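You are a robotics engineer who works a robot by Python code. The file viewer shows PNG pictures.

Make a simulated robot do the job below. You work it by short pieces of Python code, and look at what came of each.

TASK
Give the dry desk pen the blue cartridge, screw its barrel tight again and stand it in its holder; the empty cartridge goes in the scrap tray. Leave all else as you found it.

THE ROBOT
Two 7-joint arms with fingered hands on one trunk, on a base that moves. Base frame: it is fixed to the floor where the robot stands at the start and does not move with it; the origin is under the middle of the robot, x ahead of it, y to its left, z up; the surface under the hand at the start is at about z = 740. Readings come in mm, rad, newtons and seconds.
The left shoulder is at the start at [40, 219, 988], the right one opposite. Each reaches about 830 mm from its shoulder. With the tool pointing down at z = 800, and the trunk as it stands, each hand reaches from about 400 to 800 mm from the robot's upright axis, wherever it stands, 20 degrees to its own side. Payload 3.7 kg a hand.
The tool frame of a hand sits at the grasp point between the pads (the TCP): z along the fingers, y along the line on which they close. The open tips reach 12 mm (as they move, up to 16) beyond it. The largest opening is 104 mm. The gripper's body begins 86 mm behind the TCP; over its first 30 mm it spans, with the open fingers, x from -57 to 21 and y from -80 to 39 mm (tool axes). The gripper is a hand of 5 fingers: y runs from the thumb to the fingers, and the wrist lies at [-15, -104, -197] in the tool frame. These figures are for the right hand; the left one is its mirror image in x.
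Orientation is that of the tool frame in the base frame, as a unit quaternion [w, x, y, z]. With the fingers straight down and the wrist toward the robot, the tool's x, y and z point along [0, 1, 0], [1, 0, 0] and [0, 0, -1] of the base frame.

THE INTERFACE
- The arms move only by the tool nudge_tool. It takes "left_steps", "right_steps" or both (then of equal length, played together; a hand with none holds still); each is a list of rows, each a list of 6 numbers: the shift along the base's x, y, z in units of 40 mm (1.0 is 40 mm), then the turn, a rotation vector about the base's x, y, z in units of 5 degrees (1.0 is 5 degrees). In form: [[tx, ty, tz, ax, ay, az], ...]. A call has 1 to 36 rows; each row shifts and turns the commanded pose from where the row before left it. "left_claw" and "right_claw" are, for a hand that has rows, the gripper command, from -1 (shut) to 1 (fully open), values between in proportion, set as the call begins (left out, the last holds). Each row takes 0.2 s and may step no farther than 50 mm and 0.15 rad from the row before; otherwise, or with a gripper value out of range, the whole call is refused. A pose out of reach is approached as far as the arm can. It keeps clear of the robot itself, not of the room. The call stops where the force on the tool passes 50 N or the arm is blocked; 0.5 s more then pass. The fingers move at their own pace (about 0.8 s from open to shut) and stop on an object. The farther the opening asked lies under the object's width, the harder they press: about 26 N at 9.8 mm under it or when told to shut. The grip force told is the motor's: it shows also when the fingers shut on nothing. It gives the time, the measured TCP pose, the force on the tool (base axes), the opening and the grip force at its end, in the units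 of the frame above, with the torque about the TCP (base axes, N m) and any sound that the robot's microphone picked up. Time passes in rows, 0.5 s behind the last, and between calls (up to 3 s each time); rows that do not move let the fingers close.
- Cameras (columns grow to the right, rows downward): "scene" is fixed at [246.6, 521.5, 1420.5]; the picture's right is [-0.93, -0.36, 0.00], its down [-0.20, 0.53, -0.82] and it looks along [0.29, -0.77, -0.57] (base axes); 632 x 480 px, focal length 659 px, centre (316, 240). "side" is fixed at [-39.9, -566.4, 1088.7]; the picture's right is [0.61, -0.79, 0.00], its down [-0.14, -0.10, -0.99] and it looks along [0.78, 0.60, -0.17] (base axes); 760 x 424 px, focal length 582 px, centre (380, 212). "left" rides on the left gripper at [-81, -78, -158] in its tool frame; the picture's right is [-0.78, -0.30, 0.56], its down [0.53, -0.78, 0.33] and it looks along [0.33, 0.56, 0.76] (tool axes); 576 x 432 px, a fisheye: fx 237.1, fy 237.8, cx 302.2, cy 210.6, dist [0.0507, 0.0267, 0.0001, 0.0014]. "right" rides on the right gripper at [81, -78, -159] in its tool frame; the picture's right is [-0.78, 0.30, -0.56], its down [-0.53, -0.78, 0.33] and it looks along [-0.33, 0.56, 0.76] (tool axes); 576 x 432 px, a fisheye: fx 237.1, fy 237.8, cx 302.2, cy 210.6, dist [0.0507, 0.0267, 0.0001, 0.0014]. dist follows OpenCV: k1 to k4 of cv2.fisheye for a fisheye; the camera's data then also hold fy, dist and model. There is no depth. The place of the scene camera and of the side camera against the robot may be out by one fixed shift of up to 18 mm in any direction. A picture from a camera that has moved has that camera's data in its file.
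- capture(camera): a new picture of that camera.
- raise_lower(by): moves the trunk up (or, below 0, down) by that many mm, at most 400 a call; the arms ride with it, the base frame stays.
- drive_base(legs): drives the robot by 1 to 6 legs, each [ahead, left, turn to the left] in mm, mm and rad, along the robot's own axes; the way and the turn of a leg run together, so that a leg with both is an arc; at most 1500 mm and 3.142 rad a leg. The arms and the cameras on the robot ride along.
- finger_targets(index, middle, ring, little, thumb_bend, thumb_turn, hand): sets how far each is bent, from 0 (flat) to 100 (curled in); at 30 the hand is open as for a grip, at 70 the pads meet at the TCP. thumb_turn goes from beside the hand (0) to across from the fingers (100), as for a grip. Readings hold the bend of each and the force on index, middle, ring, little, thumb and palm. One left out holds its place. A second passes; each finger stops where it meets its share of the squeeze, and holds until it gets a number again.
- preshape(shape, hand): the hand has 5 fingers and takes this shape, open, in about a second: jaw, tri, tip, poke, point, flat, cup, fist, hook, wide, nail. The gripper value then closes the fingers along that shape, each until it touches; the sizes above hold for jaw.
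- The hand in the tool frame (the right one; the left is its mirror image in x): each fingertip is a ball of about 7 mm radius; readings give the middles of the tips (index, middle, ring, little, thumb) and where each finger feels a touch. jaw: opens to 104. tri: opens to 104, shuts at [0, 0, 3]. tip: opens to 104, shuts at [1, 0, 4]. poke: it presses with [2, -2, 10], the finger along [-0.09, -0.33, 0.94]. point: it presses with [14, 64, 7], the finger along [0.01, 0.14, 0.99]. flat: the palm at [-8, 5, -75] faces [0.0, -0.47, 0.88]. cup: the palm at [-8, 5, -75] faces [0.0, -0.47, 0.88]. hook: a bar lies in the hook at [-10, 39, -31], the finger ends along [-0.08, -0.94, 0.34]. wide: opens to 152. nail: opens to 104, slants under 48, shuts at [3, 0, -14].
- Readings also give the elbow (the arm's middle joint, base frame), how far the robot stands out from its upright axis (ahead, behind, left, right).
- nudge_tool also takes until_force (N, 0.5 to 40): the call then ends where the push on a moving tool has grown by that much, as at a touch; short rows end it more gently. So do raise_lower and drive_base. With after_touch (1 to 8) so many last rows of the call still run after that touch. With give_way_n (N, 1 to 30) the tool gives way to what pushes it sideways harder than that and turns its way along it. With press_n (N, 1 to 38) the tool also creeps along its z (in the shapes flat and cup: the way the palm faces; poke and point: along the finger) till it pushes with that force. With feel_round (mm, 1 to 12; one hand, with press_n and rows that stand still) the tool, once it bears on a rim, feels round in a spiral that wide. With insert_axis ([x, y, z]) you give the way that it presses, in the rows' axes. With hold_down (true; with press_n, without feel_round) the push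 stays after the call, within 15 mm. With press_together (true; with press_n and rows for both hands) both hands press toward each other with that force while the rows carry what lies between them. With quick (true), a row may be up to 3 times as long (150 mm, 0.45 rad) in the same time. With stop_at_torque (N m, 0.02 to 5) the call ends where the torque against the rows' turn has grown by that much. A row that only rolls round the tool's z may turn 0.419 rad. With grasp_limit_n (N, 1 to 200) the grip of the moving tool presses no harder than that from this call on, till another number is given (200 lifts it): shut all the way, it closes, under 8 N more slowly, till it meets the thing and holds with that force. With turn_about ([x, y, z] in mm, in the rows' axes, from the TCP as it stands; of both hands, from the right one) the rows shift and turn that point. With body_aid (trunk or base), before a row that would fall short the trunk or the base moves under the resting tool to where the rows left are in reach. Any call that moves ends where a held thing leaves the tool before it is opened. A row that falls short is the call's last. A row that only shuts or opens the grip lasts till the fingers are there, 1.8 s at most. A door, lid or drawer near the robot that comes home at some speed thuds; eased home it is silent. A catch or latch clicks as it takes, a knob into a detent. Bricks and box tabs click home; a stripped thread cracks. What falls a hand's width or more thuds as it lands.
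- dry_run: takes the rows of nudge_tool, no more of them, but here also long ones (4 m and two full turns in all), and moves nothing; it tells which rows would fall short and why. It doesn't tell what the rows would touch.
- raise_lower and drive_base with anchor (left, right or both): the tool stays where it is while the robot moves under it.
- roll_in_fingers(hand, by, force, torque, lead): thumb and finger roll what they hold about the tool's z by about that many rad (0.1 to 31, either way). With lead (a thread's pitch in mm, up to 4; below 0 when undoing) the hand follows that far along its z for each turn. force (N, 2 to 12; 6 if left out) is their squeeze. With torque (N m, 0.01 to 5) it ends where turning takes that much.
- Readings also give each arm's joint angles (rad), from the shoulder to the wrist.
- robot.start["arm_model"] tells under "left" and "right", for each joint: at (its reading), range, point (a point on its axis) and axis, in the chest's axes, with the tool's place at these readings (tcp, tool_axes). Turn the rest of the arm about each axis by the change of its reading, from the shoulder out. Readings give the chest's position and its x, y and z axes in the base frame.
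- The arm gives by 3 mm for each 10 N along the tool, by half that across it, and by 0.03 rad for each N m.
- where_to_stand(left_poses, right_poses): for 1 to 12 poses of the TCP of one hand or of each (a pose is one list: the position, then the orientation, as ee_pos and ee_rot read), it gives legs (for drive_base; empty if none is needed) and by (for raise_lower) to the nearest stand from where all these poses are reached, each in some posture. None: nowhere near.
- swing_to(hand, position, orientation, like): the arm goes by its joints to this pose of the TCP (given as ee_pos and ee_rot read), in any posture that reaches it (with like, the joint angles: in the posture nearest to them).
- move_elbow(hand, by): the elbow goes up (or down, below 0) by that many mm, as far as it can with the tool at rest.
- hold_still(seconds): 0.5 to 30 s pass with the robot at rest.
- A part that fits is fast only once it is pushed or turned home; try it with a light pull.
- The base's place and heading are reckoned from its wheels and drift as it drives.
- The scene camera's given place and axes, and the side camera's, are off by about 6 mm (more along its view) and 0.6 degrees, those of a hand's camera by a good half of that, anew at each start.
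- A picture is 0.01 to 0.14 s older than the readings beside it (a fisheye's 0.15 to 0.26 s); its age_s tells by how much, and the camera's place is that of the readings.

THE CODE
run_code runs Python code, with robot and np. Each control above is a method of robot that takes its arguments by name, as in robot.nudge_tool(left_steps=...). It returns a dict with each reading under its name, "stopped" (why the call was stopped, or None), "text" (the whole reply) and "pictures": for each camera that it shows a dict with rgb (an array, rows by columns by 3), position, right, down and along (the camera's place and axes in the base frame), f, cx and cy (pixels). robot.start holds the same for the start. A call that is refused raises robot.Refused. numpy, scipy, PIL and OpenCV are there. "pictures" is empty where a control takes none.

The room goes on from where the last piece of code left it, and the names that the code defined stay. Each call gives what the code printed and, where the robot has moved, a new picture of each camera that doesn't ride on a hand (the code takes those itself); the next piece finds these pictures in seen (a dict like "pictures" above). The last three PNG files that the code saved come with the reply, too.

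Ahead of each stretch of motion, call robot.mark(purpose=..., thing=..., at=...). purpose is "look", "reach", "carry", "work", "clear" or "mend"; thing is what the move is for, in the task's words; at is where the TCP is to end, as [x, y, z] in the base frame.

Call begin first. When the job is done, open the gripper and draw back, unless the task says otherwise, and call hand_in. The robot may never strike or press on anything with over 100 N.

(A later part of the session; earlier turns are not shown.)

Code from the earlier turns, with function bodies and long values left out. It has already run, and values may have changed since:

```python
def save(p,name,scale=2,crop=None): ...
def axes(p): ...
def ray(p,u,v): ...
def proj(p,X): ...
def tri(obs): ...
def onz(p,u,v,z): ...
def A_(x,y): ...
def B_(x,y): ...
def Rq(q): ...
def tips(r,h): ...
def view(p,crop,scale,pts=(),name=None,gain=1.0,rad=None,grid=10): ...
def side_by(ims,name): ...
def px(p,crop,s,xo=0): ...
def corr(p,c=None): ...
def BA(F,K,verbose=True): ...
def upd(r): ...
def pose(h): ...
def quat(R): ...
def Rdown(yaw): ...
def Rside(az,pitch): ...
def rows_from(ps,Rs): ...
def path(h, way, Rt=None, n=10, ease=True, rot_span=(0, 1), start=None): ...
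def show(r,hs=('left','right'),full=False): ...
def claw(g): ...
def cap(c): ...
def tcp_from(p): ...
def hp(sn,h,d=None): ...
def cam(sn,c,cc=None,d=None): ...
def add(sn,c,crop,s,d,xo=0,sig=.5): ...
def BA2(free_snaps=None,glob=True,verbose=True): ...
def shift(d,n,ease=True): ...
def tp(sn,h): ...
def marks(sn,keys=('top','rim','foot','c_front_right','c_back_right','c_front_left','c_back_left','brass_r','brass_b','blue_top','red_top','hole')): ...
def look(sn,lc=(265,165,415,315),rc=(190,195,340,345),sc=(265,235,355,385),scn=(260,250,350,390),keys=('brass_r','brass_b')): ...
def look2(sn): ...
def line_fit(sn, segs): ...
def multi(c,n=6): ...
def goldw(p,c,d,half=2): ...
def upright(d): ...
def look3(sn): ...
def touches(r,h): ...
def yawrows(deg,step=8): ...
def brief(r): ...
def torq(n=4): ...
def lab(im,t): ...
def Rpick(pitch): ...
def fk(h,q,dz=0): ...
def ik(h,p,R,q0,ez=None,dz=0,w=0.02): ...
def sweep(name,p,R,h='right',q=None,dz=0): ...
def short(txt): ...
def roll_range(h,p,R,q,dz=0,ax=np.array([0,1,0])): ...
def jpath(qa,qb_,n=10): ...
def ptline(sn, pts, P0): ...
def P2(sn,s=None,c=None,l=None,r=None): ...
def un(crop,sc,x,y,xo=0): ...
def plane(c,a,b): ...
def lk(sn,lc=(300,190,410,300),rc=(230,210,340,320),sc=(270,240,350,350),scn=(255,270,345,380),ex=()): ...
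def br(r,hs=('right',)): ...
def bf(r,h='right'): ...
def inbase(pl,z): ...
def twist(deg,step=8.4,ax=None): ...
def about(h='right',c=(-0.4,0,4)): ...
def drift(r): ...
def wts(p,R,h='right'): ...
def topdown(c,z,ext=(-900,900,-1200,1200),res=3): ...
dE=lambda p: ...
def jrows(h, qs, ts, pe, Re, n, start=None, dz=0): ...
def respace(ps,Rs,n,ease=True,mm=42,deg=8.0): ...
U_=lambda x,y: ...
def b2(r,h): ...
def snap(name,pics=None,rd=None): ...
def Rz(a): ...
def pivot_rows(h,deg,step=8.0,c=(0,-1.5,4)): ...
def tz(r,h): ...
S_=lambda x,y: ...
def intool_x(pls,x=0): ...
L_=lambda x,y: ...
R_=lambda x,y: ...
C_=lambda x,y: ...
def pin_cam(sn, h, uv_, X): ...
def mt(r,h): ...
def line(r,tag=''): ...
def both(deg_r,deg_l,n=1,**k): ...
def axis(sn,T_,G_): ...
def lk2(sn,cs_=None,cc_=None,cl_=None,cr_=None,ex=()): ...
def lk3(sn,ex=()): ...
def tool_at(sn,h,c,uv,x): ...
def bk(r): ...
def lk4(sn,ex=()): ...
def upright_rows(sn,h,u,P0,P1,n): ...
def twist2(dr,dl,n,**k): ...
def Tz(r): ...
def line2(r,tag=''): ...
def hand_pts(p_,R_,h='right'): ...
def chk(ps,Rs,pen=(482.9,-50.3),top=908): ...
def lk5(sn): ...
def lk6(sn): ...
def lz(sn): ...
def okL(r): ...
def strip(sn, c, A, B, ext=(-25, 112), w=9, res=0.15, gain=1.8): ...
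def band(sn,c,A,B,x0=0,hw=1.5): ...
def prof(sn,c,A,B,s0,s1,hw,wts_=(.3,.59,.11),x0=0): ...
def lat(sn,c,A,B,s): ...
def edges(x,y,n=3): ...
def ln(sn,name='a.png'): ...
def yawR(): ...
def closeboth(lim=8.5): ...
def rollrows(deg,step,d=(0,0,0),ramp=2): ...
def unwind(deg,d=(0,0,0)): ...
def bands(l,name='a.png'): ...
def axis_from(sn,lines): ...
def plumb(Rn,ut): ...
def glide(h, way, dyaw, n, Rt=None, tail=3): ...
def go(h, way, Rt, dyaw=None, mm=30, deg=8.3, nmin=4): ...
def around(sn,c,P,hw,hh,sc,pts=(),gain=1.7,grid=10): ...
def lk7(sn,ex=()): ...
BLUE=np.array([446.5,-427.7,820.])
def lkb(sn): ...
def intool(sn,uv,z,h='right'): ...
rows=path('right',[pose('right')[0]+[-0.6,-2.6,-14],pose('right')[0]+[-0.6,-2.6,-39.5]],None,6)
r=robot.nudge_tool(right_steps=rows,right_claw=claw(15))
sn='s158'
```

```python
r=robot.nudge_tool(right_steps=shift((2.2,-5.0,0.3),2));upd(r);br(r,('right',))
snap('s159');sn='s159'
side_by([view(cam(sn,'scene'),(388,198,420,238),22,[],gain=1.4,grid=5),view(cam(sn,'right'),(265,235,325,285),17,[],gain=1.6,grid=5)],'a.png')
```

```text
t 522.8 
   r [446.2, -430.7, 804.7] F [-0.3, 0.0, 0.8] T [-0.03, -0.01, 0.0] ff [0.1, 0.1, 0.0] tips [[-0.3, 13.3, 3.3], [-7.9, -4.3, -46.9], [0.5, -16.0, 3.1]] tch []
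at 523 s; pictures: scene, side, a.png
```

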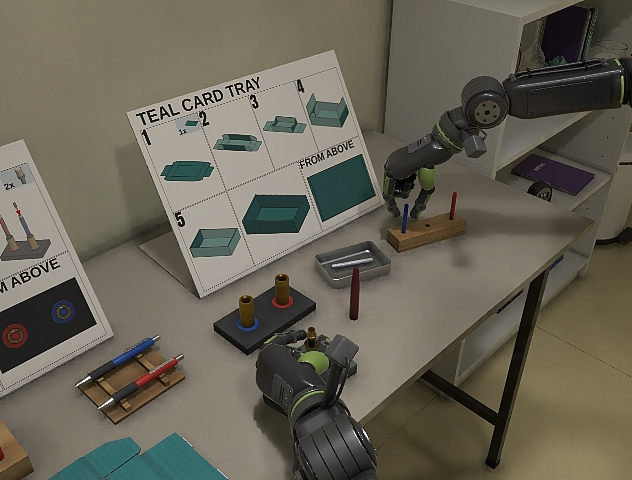

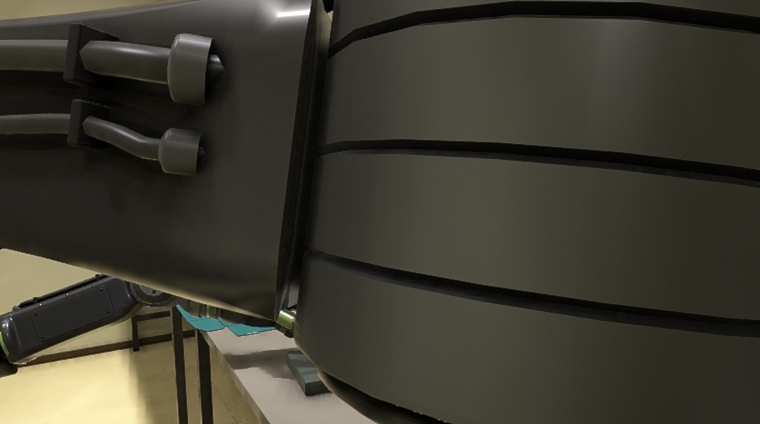

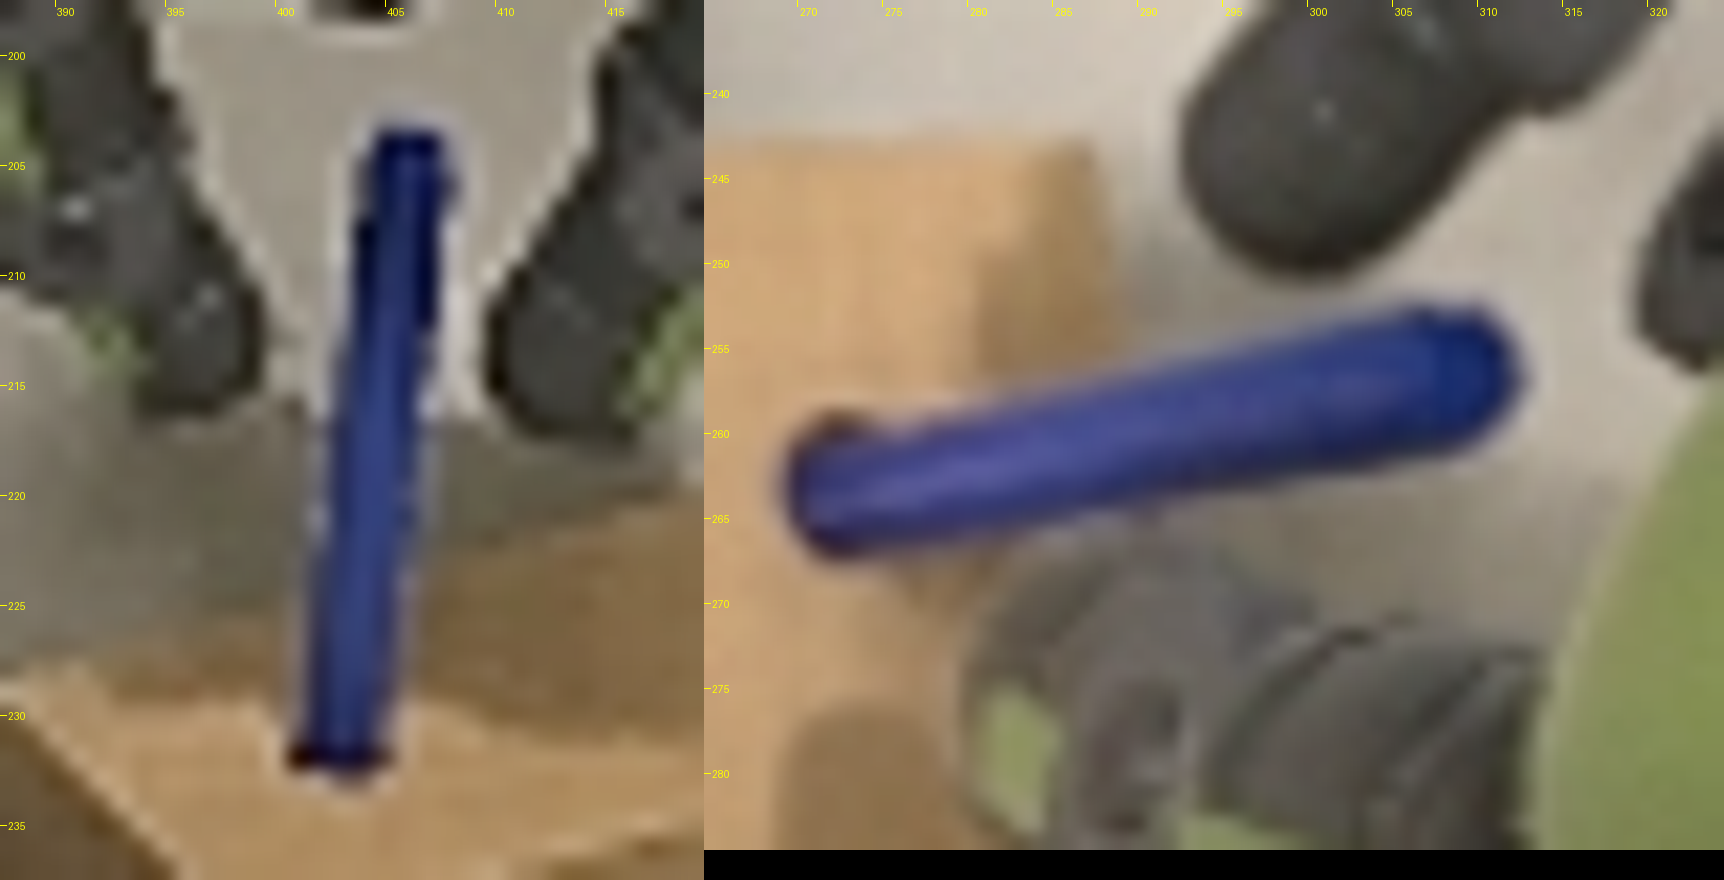

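```python
import inspect
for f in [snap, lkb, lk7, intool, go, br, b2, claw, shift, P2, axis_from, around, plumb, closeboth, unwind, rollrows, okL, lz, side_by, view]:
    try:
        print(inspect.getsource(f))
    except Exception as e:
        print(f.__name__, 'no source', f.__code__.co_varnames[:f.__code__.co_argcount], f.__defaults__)
sn=snap('s160')
lkb(sn)
```

```text
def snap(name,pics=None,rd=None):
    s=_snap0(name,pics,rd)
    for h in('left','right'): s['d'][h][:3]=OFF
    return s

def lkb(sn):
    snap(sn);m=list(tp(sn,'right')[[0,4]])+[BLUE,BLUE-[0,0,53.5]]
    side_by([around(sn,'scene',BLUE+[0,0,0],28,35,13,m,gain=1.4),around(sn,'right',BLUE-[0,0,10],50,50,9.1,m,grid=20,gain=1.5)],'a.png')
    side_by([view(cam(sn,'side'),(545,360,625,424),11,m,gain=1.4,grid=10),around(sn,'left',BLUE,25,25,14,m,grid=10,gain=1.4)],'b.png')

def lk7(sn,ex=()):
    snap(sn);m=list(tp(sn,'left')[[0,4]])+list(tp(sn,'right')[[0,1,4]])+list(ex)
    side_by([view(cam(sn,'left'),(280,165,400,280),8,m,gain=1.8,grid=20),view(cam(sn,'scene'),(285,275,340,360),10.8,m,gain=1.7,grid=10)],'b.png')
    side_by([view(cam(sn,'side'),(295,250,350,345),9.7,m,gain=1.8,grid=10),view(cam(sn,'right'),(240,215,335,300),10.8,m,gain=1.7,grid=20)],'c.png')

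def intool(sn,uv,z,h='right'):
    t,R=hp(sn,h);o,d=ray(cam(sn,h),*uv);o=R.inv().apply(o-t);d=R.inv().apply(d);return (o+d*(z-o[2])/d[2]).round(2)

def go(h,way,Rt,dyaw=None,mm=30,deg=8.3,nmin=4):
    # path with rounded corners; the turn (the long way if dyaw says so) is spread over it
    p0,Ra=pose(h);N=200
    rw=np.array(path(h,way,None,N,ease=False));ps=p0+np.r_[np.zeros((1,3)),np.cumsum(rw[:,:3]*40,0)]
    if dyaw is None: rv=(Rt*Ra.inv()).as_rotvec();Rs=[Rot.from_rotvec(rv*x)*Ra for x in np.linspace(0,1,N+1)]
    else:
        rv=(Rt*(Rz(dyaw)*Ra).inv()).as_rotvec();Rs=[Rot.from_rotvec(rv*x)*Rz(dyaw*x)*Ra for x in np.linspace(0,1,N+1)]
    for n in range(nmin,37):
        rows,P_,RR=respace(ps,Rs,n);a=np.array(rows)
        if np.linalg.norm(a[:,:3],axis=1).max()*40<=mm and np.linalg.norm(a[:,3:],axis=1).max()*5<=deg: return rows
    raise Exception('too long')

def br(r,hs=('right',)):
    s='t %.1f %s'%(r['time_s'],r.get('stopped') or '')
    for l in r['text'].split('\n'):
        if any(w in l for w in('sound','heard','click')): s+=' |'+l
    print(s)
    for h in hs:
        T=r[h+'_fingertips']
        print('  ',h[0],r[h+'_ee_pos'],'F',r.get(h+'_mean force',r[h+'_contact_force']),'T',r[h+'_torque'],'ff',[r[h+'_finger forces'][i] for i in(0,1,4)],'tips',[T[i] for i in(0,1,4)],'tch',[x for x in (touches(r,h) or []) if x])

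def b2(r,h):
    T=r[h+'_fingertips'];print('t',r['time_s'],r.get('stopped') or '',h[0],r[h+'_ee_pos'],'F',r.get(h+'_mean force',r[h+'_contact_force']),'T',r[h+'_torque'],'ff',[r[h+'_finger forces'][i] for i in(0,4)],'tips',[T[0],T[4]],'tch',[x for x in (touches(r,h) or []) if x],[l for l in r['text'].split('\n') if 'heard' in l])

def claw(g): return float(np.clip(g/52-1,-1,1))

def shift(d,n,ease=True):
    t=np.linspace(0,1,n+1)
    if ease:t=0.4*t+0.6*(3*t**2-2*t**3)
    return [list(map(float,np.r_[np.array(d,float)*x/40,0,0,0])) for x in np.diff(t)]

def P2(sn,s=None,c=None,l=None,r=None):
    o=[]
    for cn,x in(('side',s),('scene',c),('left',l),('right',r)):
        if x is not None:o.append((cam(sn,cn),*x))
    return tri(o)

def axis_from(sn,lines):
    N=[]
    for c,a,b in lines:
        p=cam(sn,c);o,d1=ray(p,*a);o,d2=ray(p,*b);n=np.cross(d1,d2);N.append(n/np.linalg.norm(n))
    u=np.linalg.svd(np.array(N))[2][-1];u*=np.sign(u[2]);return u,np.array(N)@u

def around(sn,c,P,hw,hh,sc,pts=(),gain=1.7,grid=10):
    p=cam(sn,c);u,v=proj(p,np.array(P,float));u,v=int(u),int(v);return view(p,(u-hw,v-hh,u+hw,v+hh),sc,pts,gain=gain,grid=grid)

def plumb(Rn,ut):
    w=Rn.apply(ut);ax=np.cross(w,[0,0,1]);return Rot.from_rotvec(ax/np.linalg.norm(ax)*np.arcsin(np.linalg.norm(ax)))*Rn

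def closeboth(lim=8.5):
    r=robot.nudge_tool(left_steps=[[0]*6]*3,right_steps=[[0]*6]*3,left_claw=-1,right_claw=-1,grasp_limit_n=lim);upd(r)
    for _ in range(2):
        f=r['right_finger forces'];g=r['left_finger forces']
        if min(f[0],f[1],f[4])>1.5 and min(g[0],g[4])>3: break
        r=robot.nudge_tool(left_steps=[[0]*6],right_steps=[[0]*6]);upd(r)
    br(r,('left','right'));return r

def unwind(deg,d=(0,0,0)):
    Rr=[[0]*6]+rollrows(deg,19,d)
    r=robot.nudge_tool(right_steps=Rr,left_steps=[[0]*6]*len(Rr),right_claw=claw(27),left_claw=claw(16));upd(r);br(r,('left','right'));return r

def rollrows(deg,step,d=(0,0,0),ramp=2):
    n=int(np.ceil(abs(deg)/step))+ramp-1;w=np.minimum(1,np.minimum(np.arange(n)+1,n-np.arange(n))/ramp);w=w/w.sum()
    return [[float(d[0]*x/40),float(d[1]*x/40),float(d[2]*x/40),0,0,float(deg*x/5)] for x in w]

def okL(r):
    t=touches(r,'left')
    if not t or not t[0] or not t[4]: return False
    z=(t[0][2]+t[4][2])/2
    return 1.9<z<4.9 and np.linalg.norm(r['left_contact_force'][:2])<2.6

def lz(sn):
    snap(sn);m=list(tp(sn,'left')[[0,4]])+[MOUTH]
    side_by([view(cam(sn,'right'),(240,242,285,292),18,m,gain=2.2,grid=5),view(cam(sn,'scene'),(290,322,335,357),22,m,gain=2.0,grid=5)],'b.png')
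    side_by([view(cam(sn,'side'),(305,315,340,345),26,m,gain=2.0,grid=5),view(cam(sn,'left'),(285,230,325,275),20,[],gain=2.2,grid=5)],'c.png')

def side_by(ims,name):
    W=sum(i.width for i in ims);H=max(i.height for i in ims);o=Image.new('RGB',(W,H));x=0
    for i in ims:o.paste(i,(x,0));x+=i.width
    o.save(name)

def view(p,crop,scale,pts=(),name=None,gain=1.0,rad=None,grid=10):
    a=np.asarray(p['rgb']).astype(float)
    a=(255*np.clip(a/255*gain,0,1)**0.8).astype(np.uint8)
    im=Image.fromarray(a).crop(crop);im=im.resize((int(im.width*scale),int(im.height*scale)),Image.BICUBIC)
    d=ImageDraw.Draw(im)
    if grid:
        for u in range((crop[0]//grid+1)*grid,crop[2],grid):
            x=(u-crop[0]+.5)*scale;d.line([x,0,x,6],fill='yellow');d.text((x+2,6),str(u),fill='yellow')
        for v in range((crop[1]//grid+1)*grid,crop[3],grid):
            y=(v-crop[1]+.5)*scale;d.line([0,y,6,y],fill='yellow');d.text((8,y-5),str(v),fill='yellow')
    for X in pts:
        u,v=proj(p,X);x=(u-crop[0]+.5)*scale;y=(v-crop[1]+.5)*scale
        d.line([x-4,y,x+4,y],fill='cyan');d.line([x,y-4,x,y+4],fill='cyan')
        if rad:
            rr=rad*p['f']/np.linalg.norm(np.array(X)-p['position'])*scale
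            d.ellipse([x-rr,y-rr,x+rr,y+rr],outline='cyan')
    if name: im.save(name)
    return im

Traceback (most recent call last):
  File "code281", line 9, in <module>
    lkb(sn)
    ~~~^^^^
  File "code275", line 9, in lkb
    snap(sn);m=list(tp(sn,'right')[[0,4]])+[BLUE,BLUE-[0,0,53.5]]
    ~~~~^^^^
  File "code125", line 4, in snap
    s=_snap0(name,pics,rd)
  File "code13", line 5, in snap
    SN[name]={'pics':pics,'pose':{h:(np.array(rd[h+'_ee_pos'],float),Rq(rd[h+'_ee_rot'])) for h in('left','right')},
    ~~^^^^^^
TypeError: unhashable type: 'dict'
at 523 s; pictures: none, as the robot has not moved
```

```python
lkb('s160');print(pose('right')[0],pose('right')[1].as_matrix().round(3));print(tp('s160','right').round(1));print(BLUE)
```

```text
[ 446.2 -430.7  804.7] [[-0.258  0.966  0.   ]
 [ 0.966  0.258 -0.003]
 [-0.003 -0.    -1.   ]]
[[ 460.8 -429.5  801.1]
 [ 445.8 -441.2  851.3]
 [ 447.7 -458.2  859.4]
 [ 450.3 -469.3  866.9]
 [ 432.3 -436.3  801.3]]
[ 446.5 -427.7  820. ]
at 523 s; pictures: a.png, b.png
```

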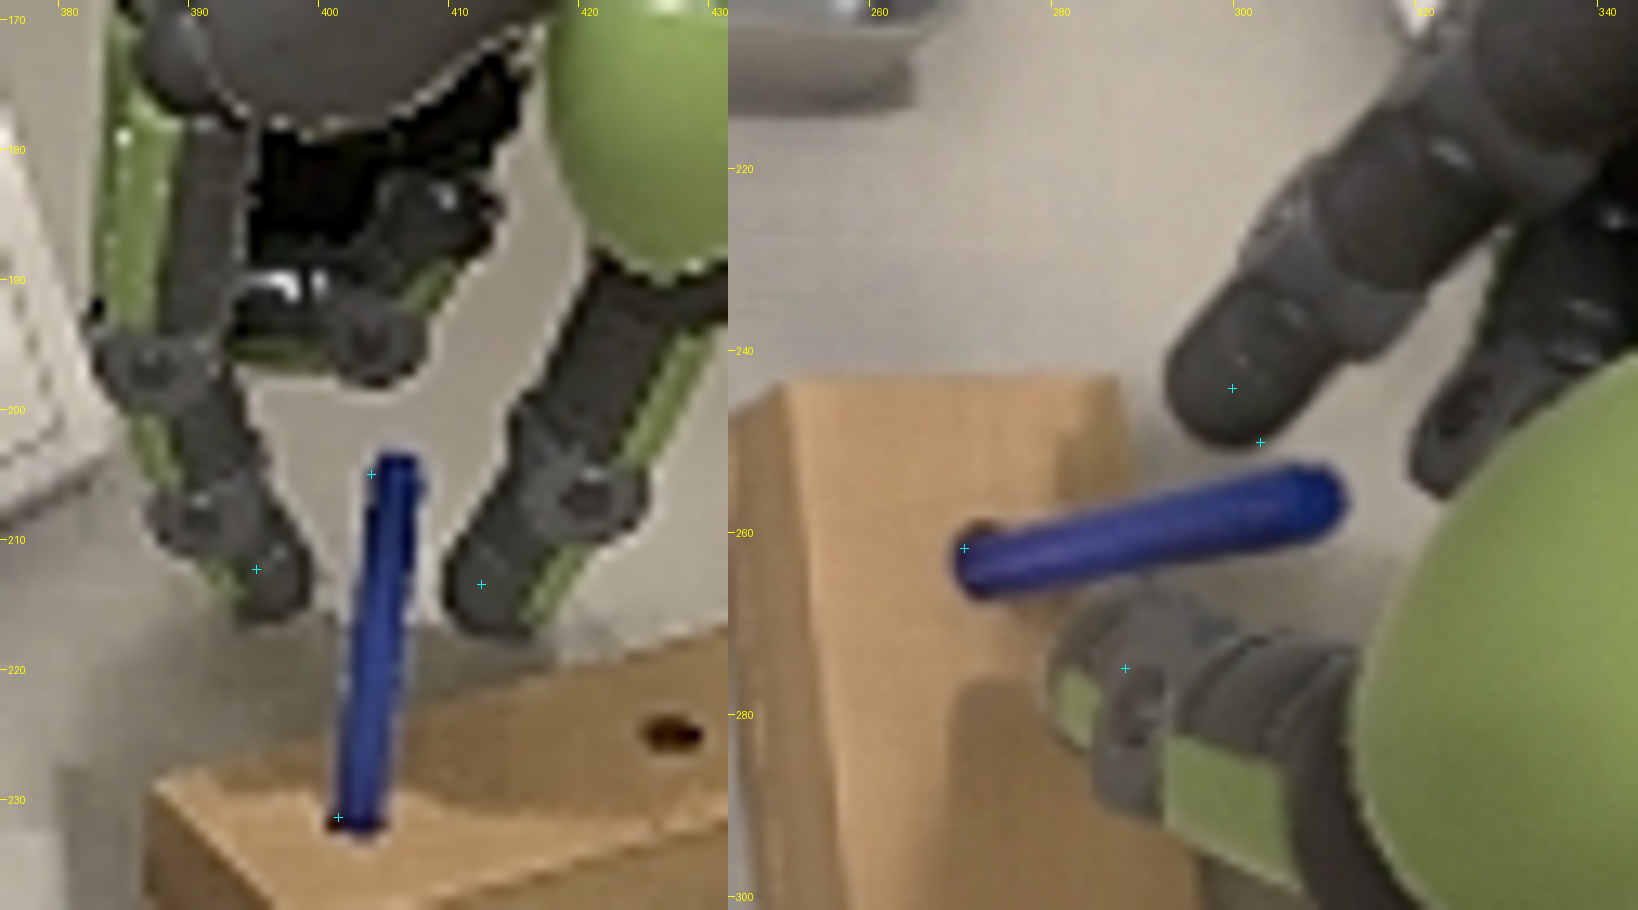

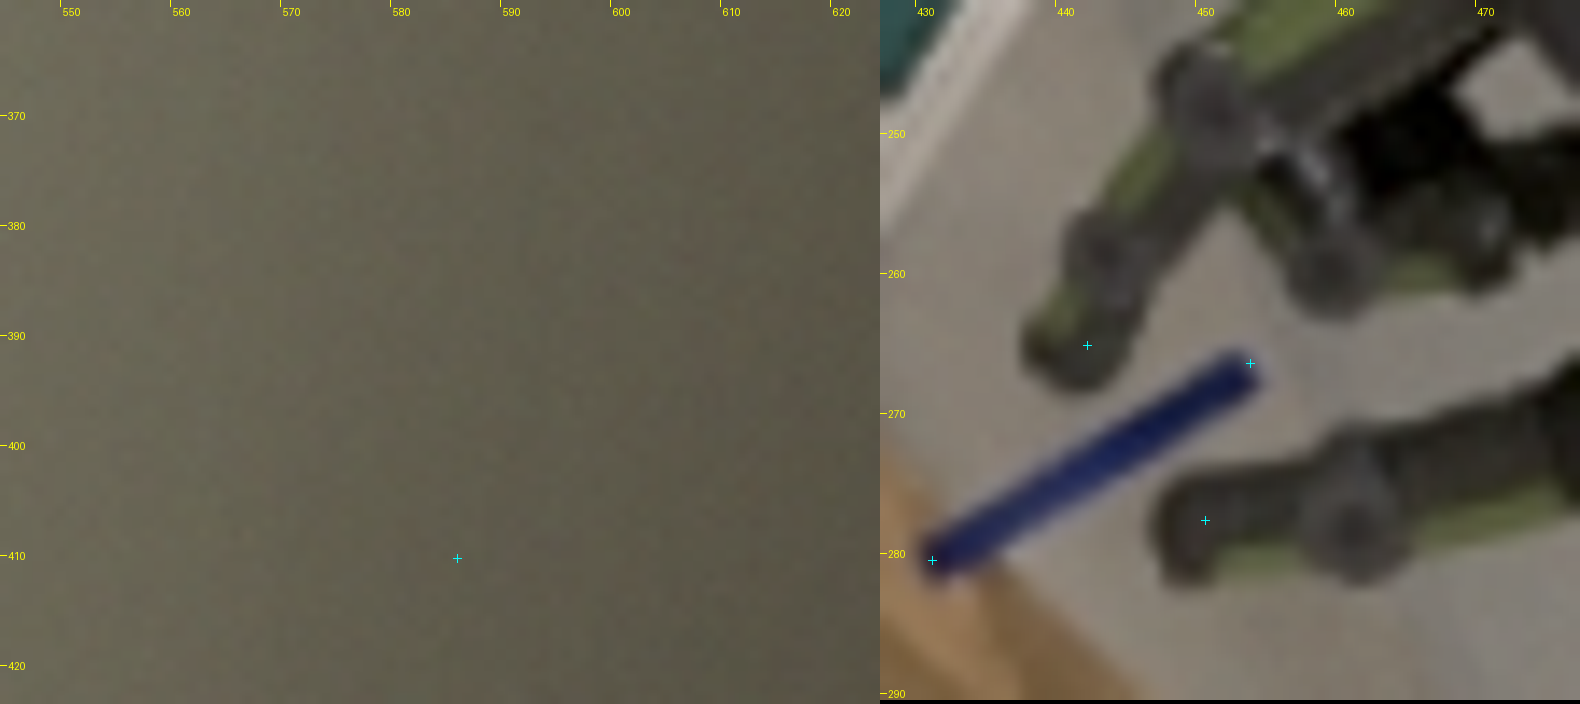

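```python
sn='s160'
a=intool(sn,(308.3,256.6),-11);b=intool(sn,(272.7,263.5),38)
print(a,b,a+(b-a)*(3.5+11)/49)
t,R=hp(sn,'right');print(R.inv().apply(tp(sn,'right')[[0,4]]-t))
# two-view
for z in (-15,-12,-9): print(z,intool(sn,(308.3,256.6),z))
p=P2(sn,c=(406.1,204.7),l=(453.3,267.5),r=(308.3,256.6));print(p,R.inv().apply(p[0]-t))
p=P2(sn,c=(402.9,231.6),l=(431.8,280.2),r=(272.7,263.5));print(p,R.inv().apply(p[0]-t))
for uv in [(299.6,243.6),(288,275)]: print(intool(sn,uv,3.5))
```

```text
[ -3.62  -0.05 -11.  ] [ 2.53 -0.42 38.  ] [-1.80010204 -0.1594898   3.5       ]
[[ -0.3  13.3   3.3]
 [  0.5 -16.    3.1]]
-15 [ -1.35  -2.11 -15.  ]
-12 [ -3.05  -0.56 -12.  ]
-9 [-4.75  0.98 -9.  ]
(array([ 446.1, -435.2,  816.8]), [1.5, 0.7, 1.5]) [ -2.08225244  -2.41450389 -12.39332061]
(array([ 446. , -430. ,  766.3]), [1.9, 1.1, 0.9]) [ 3.10907203 -1.1507352  38.09185582]
[ 0.1  13.73  3.5 ]
[  0.47 -15.92   3.5 ]
at 523 s; pictures: none, as the robot has not moved
```

```python
robot.mark(purpose='reach',thing='blue cartridge',at=[446.2,-430.7,804.7])
r=robot.nudge_tool(right_steps=[[0]*6]*3,right_claw=-1,grasp_limit_n=5);upd(r);b2(r,'right')
lkb('s161')
```

```text
t 524.5  r [446.2, -430.9, 804.7] F [0.13, -0.12, 0.1] T [0.02, 0.02, -0.03] ff [4.6, 4.8] tips [[0.8, 8.1, 4.8], [-0.1, -9.7, 2.6]] tch [[2.4, 4.0, 4.1], [2.0, -3.9, 3.0]] []
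at 525 s; pictures: scene, side, a.png, b.png
```

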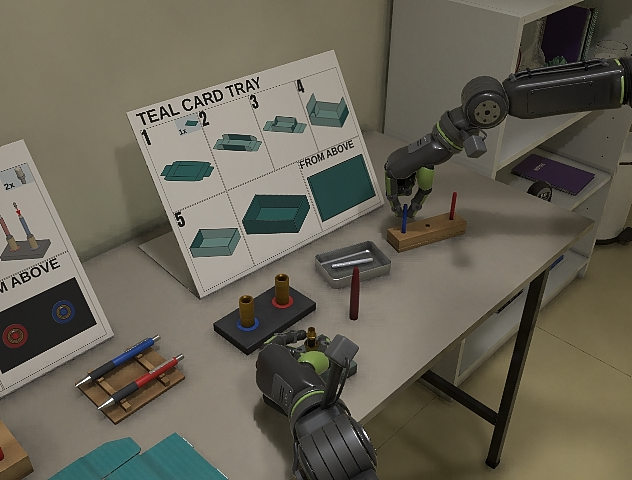

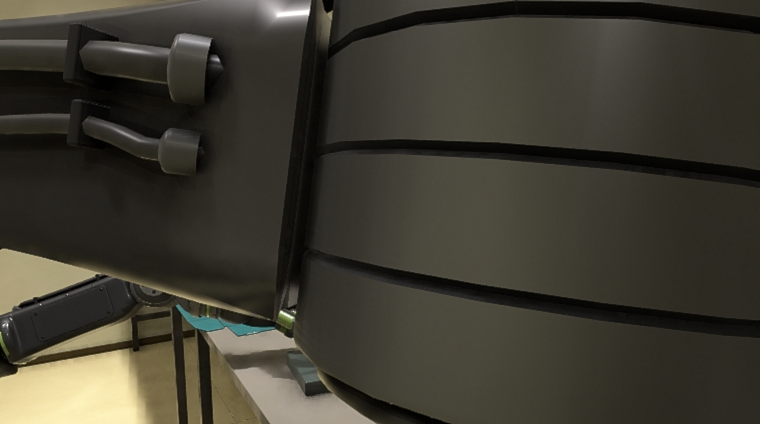

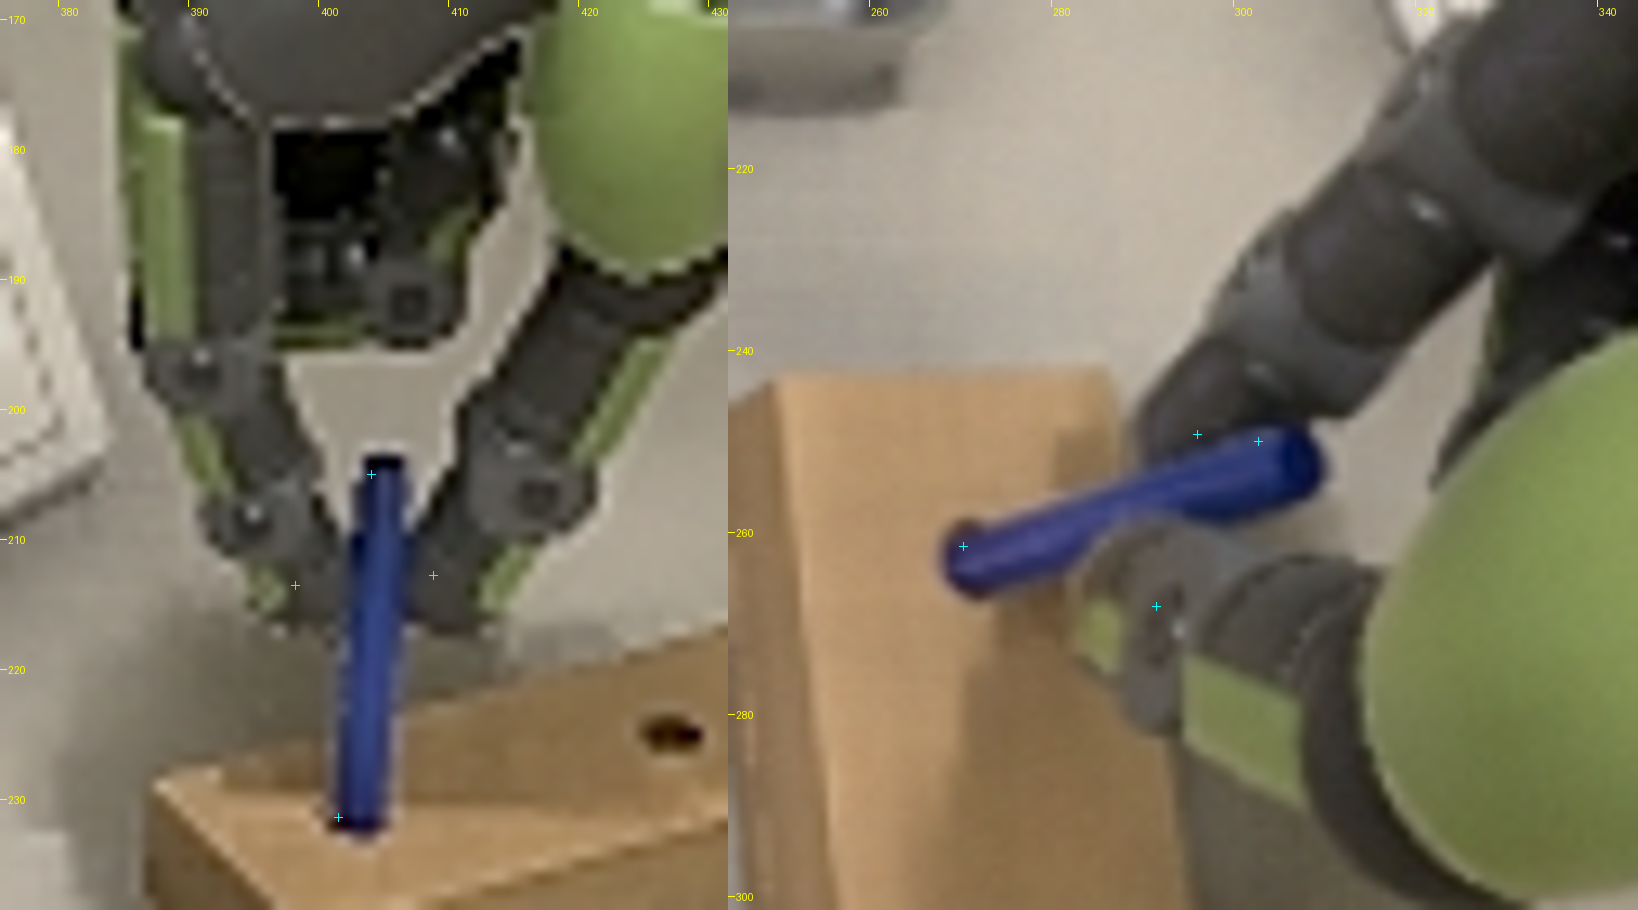

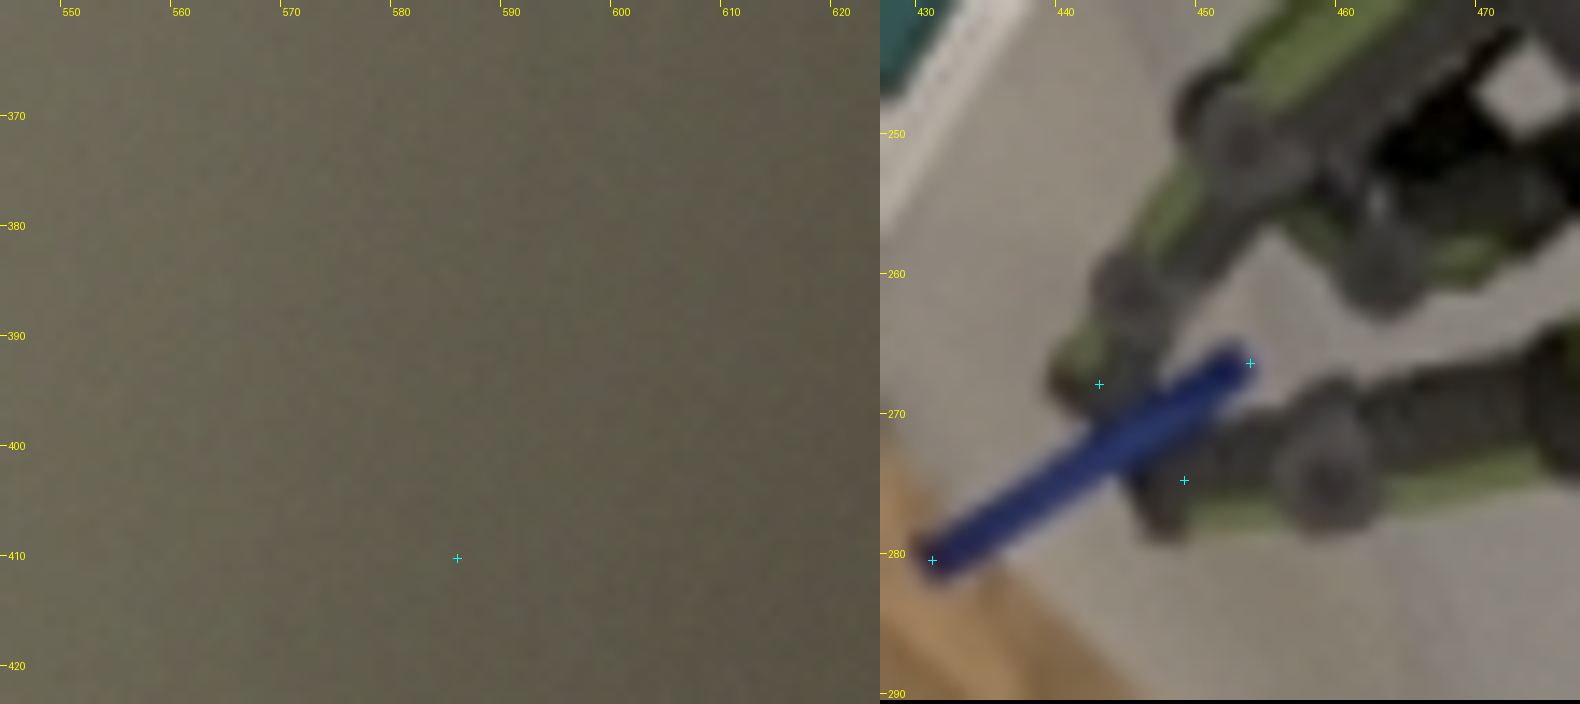

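```python
sn='s161'
t,R=hp(sn,'right')
for z in (-15,-12.4): print(z,intool(sn,(305.5,252.6),z))
print(intool(sn,(271.8,263),38))
p=P2(sn,c=(405.0,204.7),l=(452.6,266.8),r=(305.5,252.6));print(p,R.inv().apply(p[0]-t))
p=P2(sn,c=(402.9,231.6),l=(431.8,280.2),r=(271.8,263));print(p,R.inv().apply(p[0]-t))
print(r['text'])
```

```text
-15 [  2.01  -0.43 -15.  ]
-12.4 [  0.6    0.94 -12.4 ]
[ 3.55 -0.42 38.  ]
(array([ 447.2, -431.8,  817.4]), [1.5, 1.1, 0.9]) [  1.09445373  -0.44366917 -13.00366597]
(array([ 445.8, -429.3,  766.6]), [1.8, 1.1, 0.6]) [ 4.07539568 -1.05188385 37.7860383 ]
time_s: 524.5
left_ee_pos: [479.4, -79.7, 807.5]
left_ee_rot: [0.415, 0.574, 0.573, -0.413]
left_contact_force: [0.0, 0.7, 0.7]
left_mean force: [0.08, -0.08, 0.15]
left_torque: [0.0, 0.01, 0.03]
left_finger_gap: 16.0
left_finger_force: 0.1
left_shape: tip
left_bend: [63.0, 93.0, 95.0, 96.0, 63.0, 100.0]
left_finger forces: [0.1, 0.0, 0.0, 0.0, 0.0, 0.1]
left_fingertips: [[-0.3, 14.6, 3.9], [9.5, -3.3, -46.2], [25.2, -7.0, -55.4], [36.2, -8.1, -62.2], [0.3, -16.0, 2.9]]
left_joint angles: [0.314, 0.244, -0.609, 1.792, 0.763, -0.614, 1.012]
left_elbow: [152.1, 286.8, 778.0]
right_ee_pos: [446.2, -430.9, 804.7]
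right_ee_rot: [0.001, 0.609, 0.793, -0.002]
right_contact_force: [0.4, -0.5, -0.9]
right_mean force: [0.13, -0.12, 0.1]
right_torque: [0.02, 0.02, -0.03]
right_finger_gap: 2.5
right_finger_force: 3.1
right_shape: tip
right_bend: [68.0, 98.0, 100.0, 100.0, 69.0, 100.0]
right_finger forces: [4.6, 0.0, 0.1, 0.0, 4.8, 0.0]
right_fingertips: [[0.8, 8.1, 4.8], [-7.8, -4.4, -55.1], [-24.3, -7.3, -62.1], [-35.8, -7.9, -68.0], [-0.1, -9.7, 2.6]]
right_touch: [[2.4, 4.0, 4.1], -, -, -, [2.0, -3.9, 3.0]]
right_joint angles: [1.597, 1.525, -1.808, 1.813, 1.491, -0.721, 0.04]
right_elbow: [68.2, -531.8, 1066.0]
right joints allow a turn about the tool's z of: [2.793, -2.793]
trunk travel left (down, up): [-306.0, 166.0]
robot x, y, heading: [-1.5, 3.5, -0.001]
stands out: [525.0, 396.0, 352.0, 596.0]
chest position: [-2.7, 2.2, 1068.8]
chest axes: [[1.0, -0.0053, -0.0007], [0.0053, 1.0, 0.0018], [0.0007, -0.0018, 1.0]]
at 525 s; pictures: none, as the robot has not moved
```

```python
robot.mark(purpose='mend',thing='blue cartridge',at=[445.7,-429,804.7])
r=robot.nudge_tool(right_steps=[[0]*6],right_claw=-1,grasp_limit_n=2);upd(r);b2(r,'right')
Rr=pose('right')[1]
r=robot.nudge_tool(right_steps=[[0]*6]+shift(Rr.apply([2.0,0,0]),2),right_claw=claw(11));upd(r);b2(r,'right')
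lkb('s162')
```

```text
t 525.2  r [446.5, -430.8, 804.5] F [-0.21, -0.14, 0.34] T [-0.03, 0.01, -0.01] ff [3.4, 3.2] tips [[1.8, 9.4, 5.1], [-0.1, -9.7, 2.6]] tch [[2.7, 4.6, 4.5], [2.4, -3.8, 3.1]] []
t 526.9  r [445.9, -429.4, 803.2] F [-0.5, -0.4, 0.6] T [0.0, -0.01, 0.01] ff [0.1, 0.1] tips [[0.3, 12.3, 4.5], [0.0, -14.0, 3.3]] tch [] []
at 527 s; pictures: scene, side, a.png, b.png
```

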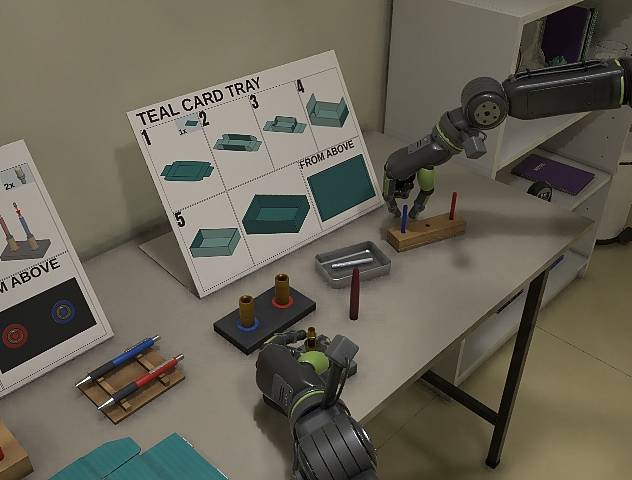

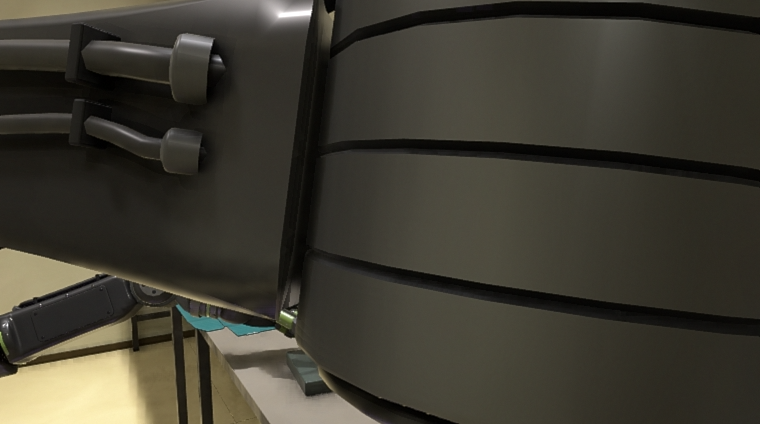

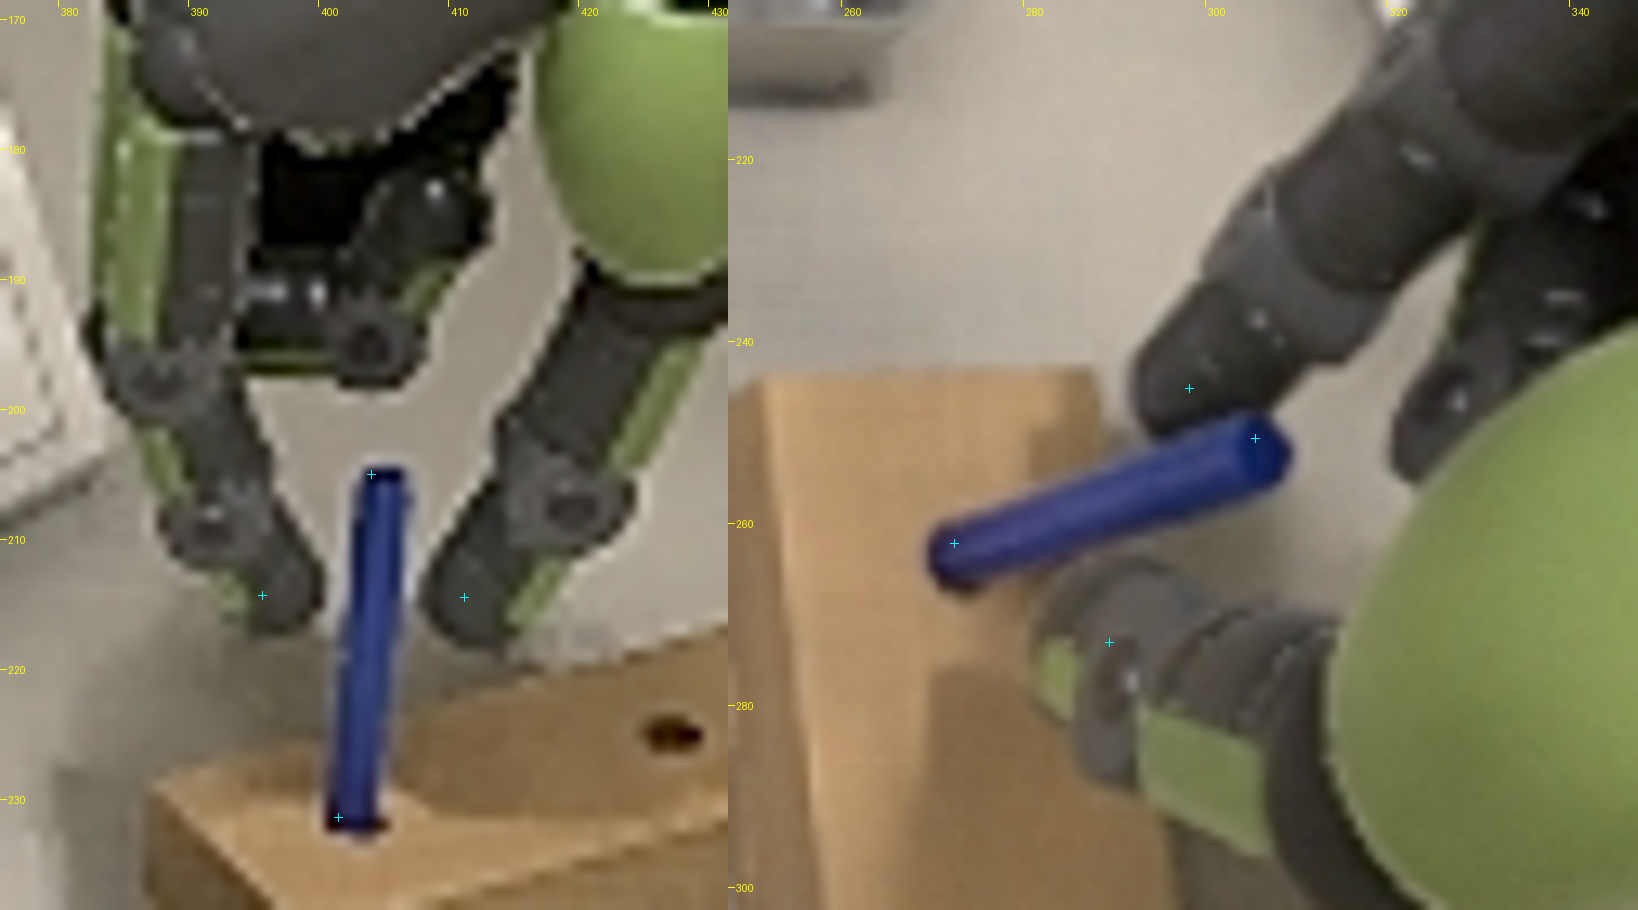

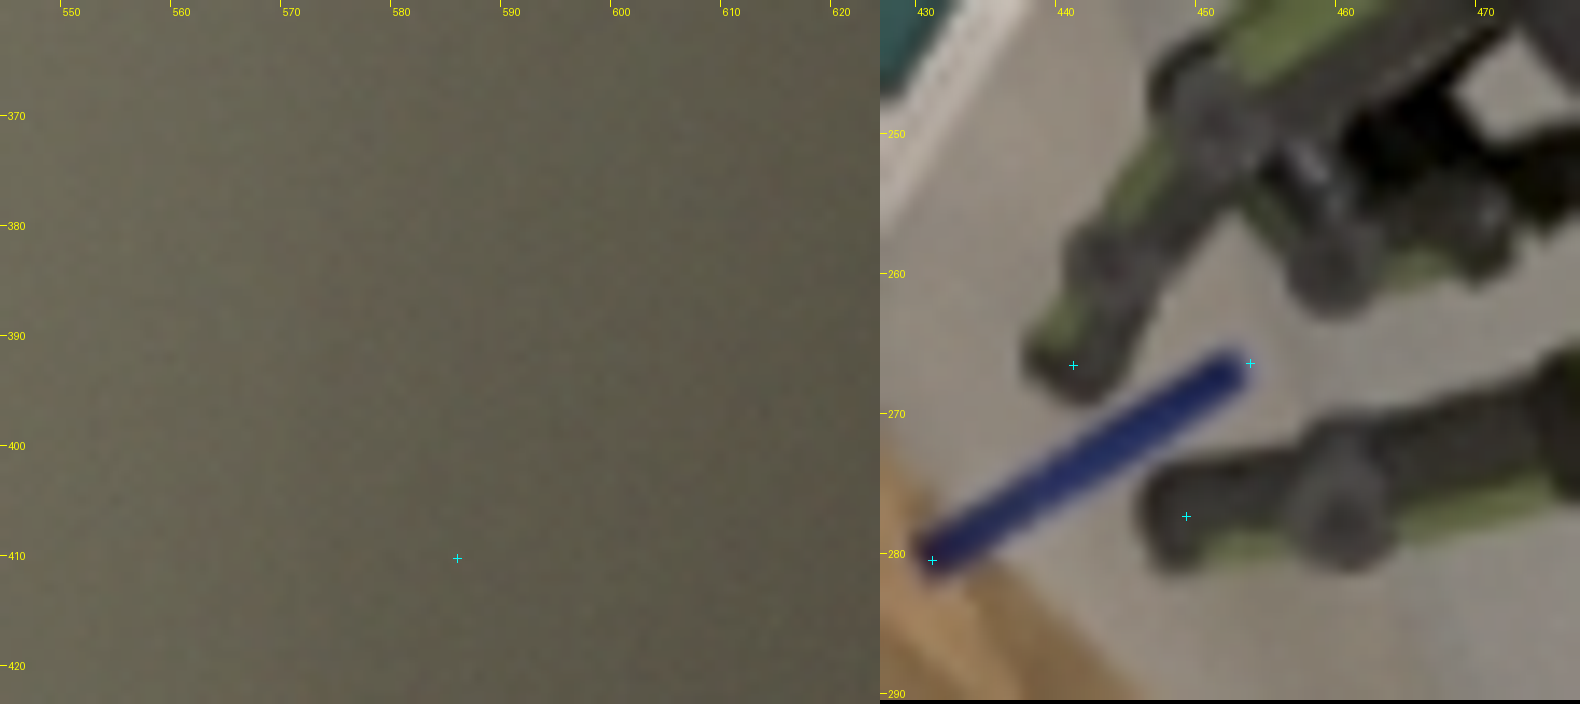

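```python
sn='s162'
t,R=hp(sn,'right')
for z in (-15,-13): print(z,intool(sn,(304.9,252.3),z))
print(intool(sn,(273.2,263.4),37))
p=P2(sn,c=(404.8,205.4),l=(452.2,267.2),r=(304.9,252.3));print(p,R.inv().apply(p[0]-t))
p=P2(sn,c=(402.6,231.6),l=(431.8,280.2),r=(273.2,263.4));print(p,R.inv().apply(p[0]-t))
```

```text
-15 [  2.58  -0.48 -15.  ]
-13 [  1.51   0.57 -13.  ]
[ 2.5  -0.47 37.  ]
(array([ 446.7, -429.7,  816.9]), [1.5, 1.2, 0.6]) [  1.72171415  -0.48403047 -14.00612062]
(array([ 445.8, -428.7,  766.8]), [1.4, 1.1, 0.3]) [ 3.12163123 -0.99759636 36.08975228]
at 527 s; pictures: none, as the robot has not moved
```

```python
robot.mark(purpose='reach',thing='blue cartridge',at=[445.3,-427,803.5])
r=robot.nudge_tool(right_steps=shift(Rr.apply([2.4,0,0]),2));upd(r);b2(r,'right')
lkb('s163')
```

```text
t 527.6  r [446.0, -425.4, 804.3] F [-0.1, 0.3, 0.0] T [0.0, 0.01, -0.04] ff [0.0, 0.1] tips [[0.3, 12.3, 4.5], [0.0, -14.0, 3.3]] tch [] []
at 528 s; pictures: scene, side, a.png, b.png
```

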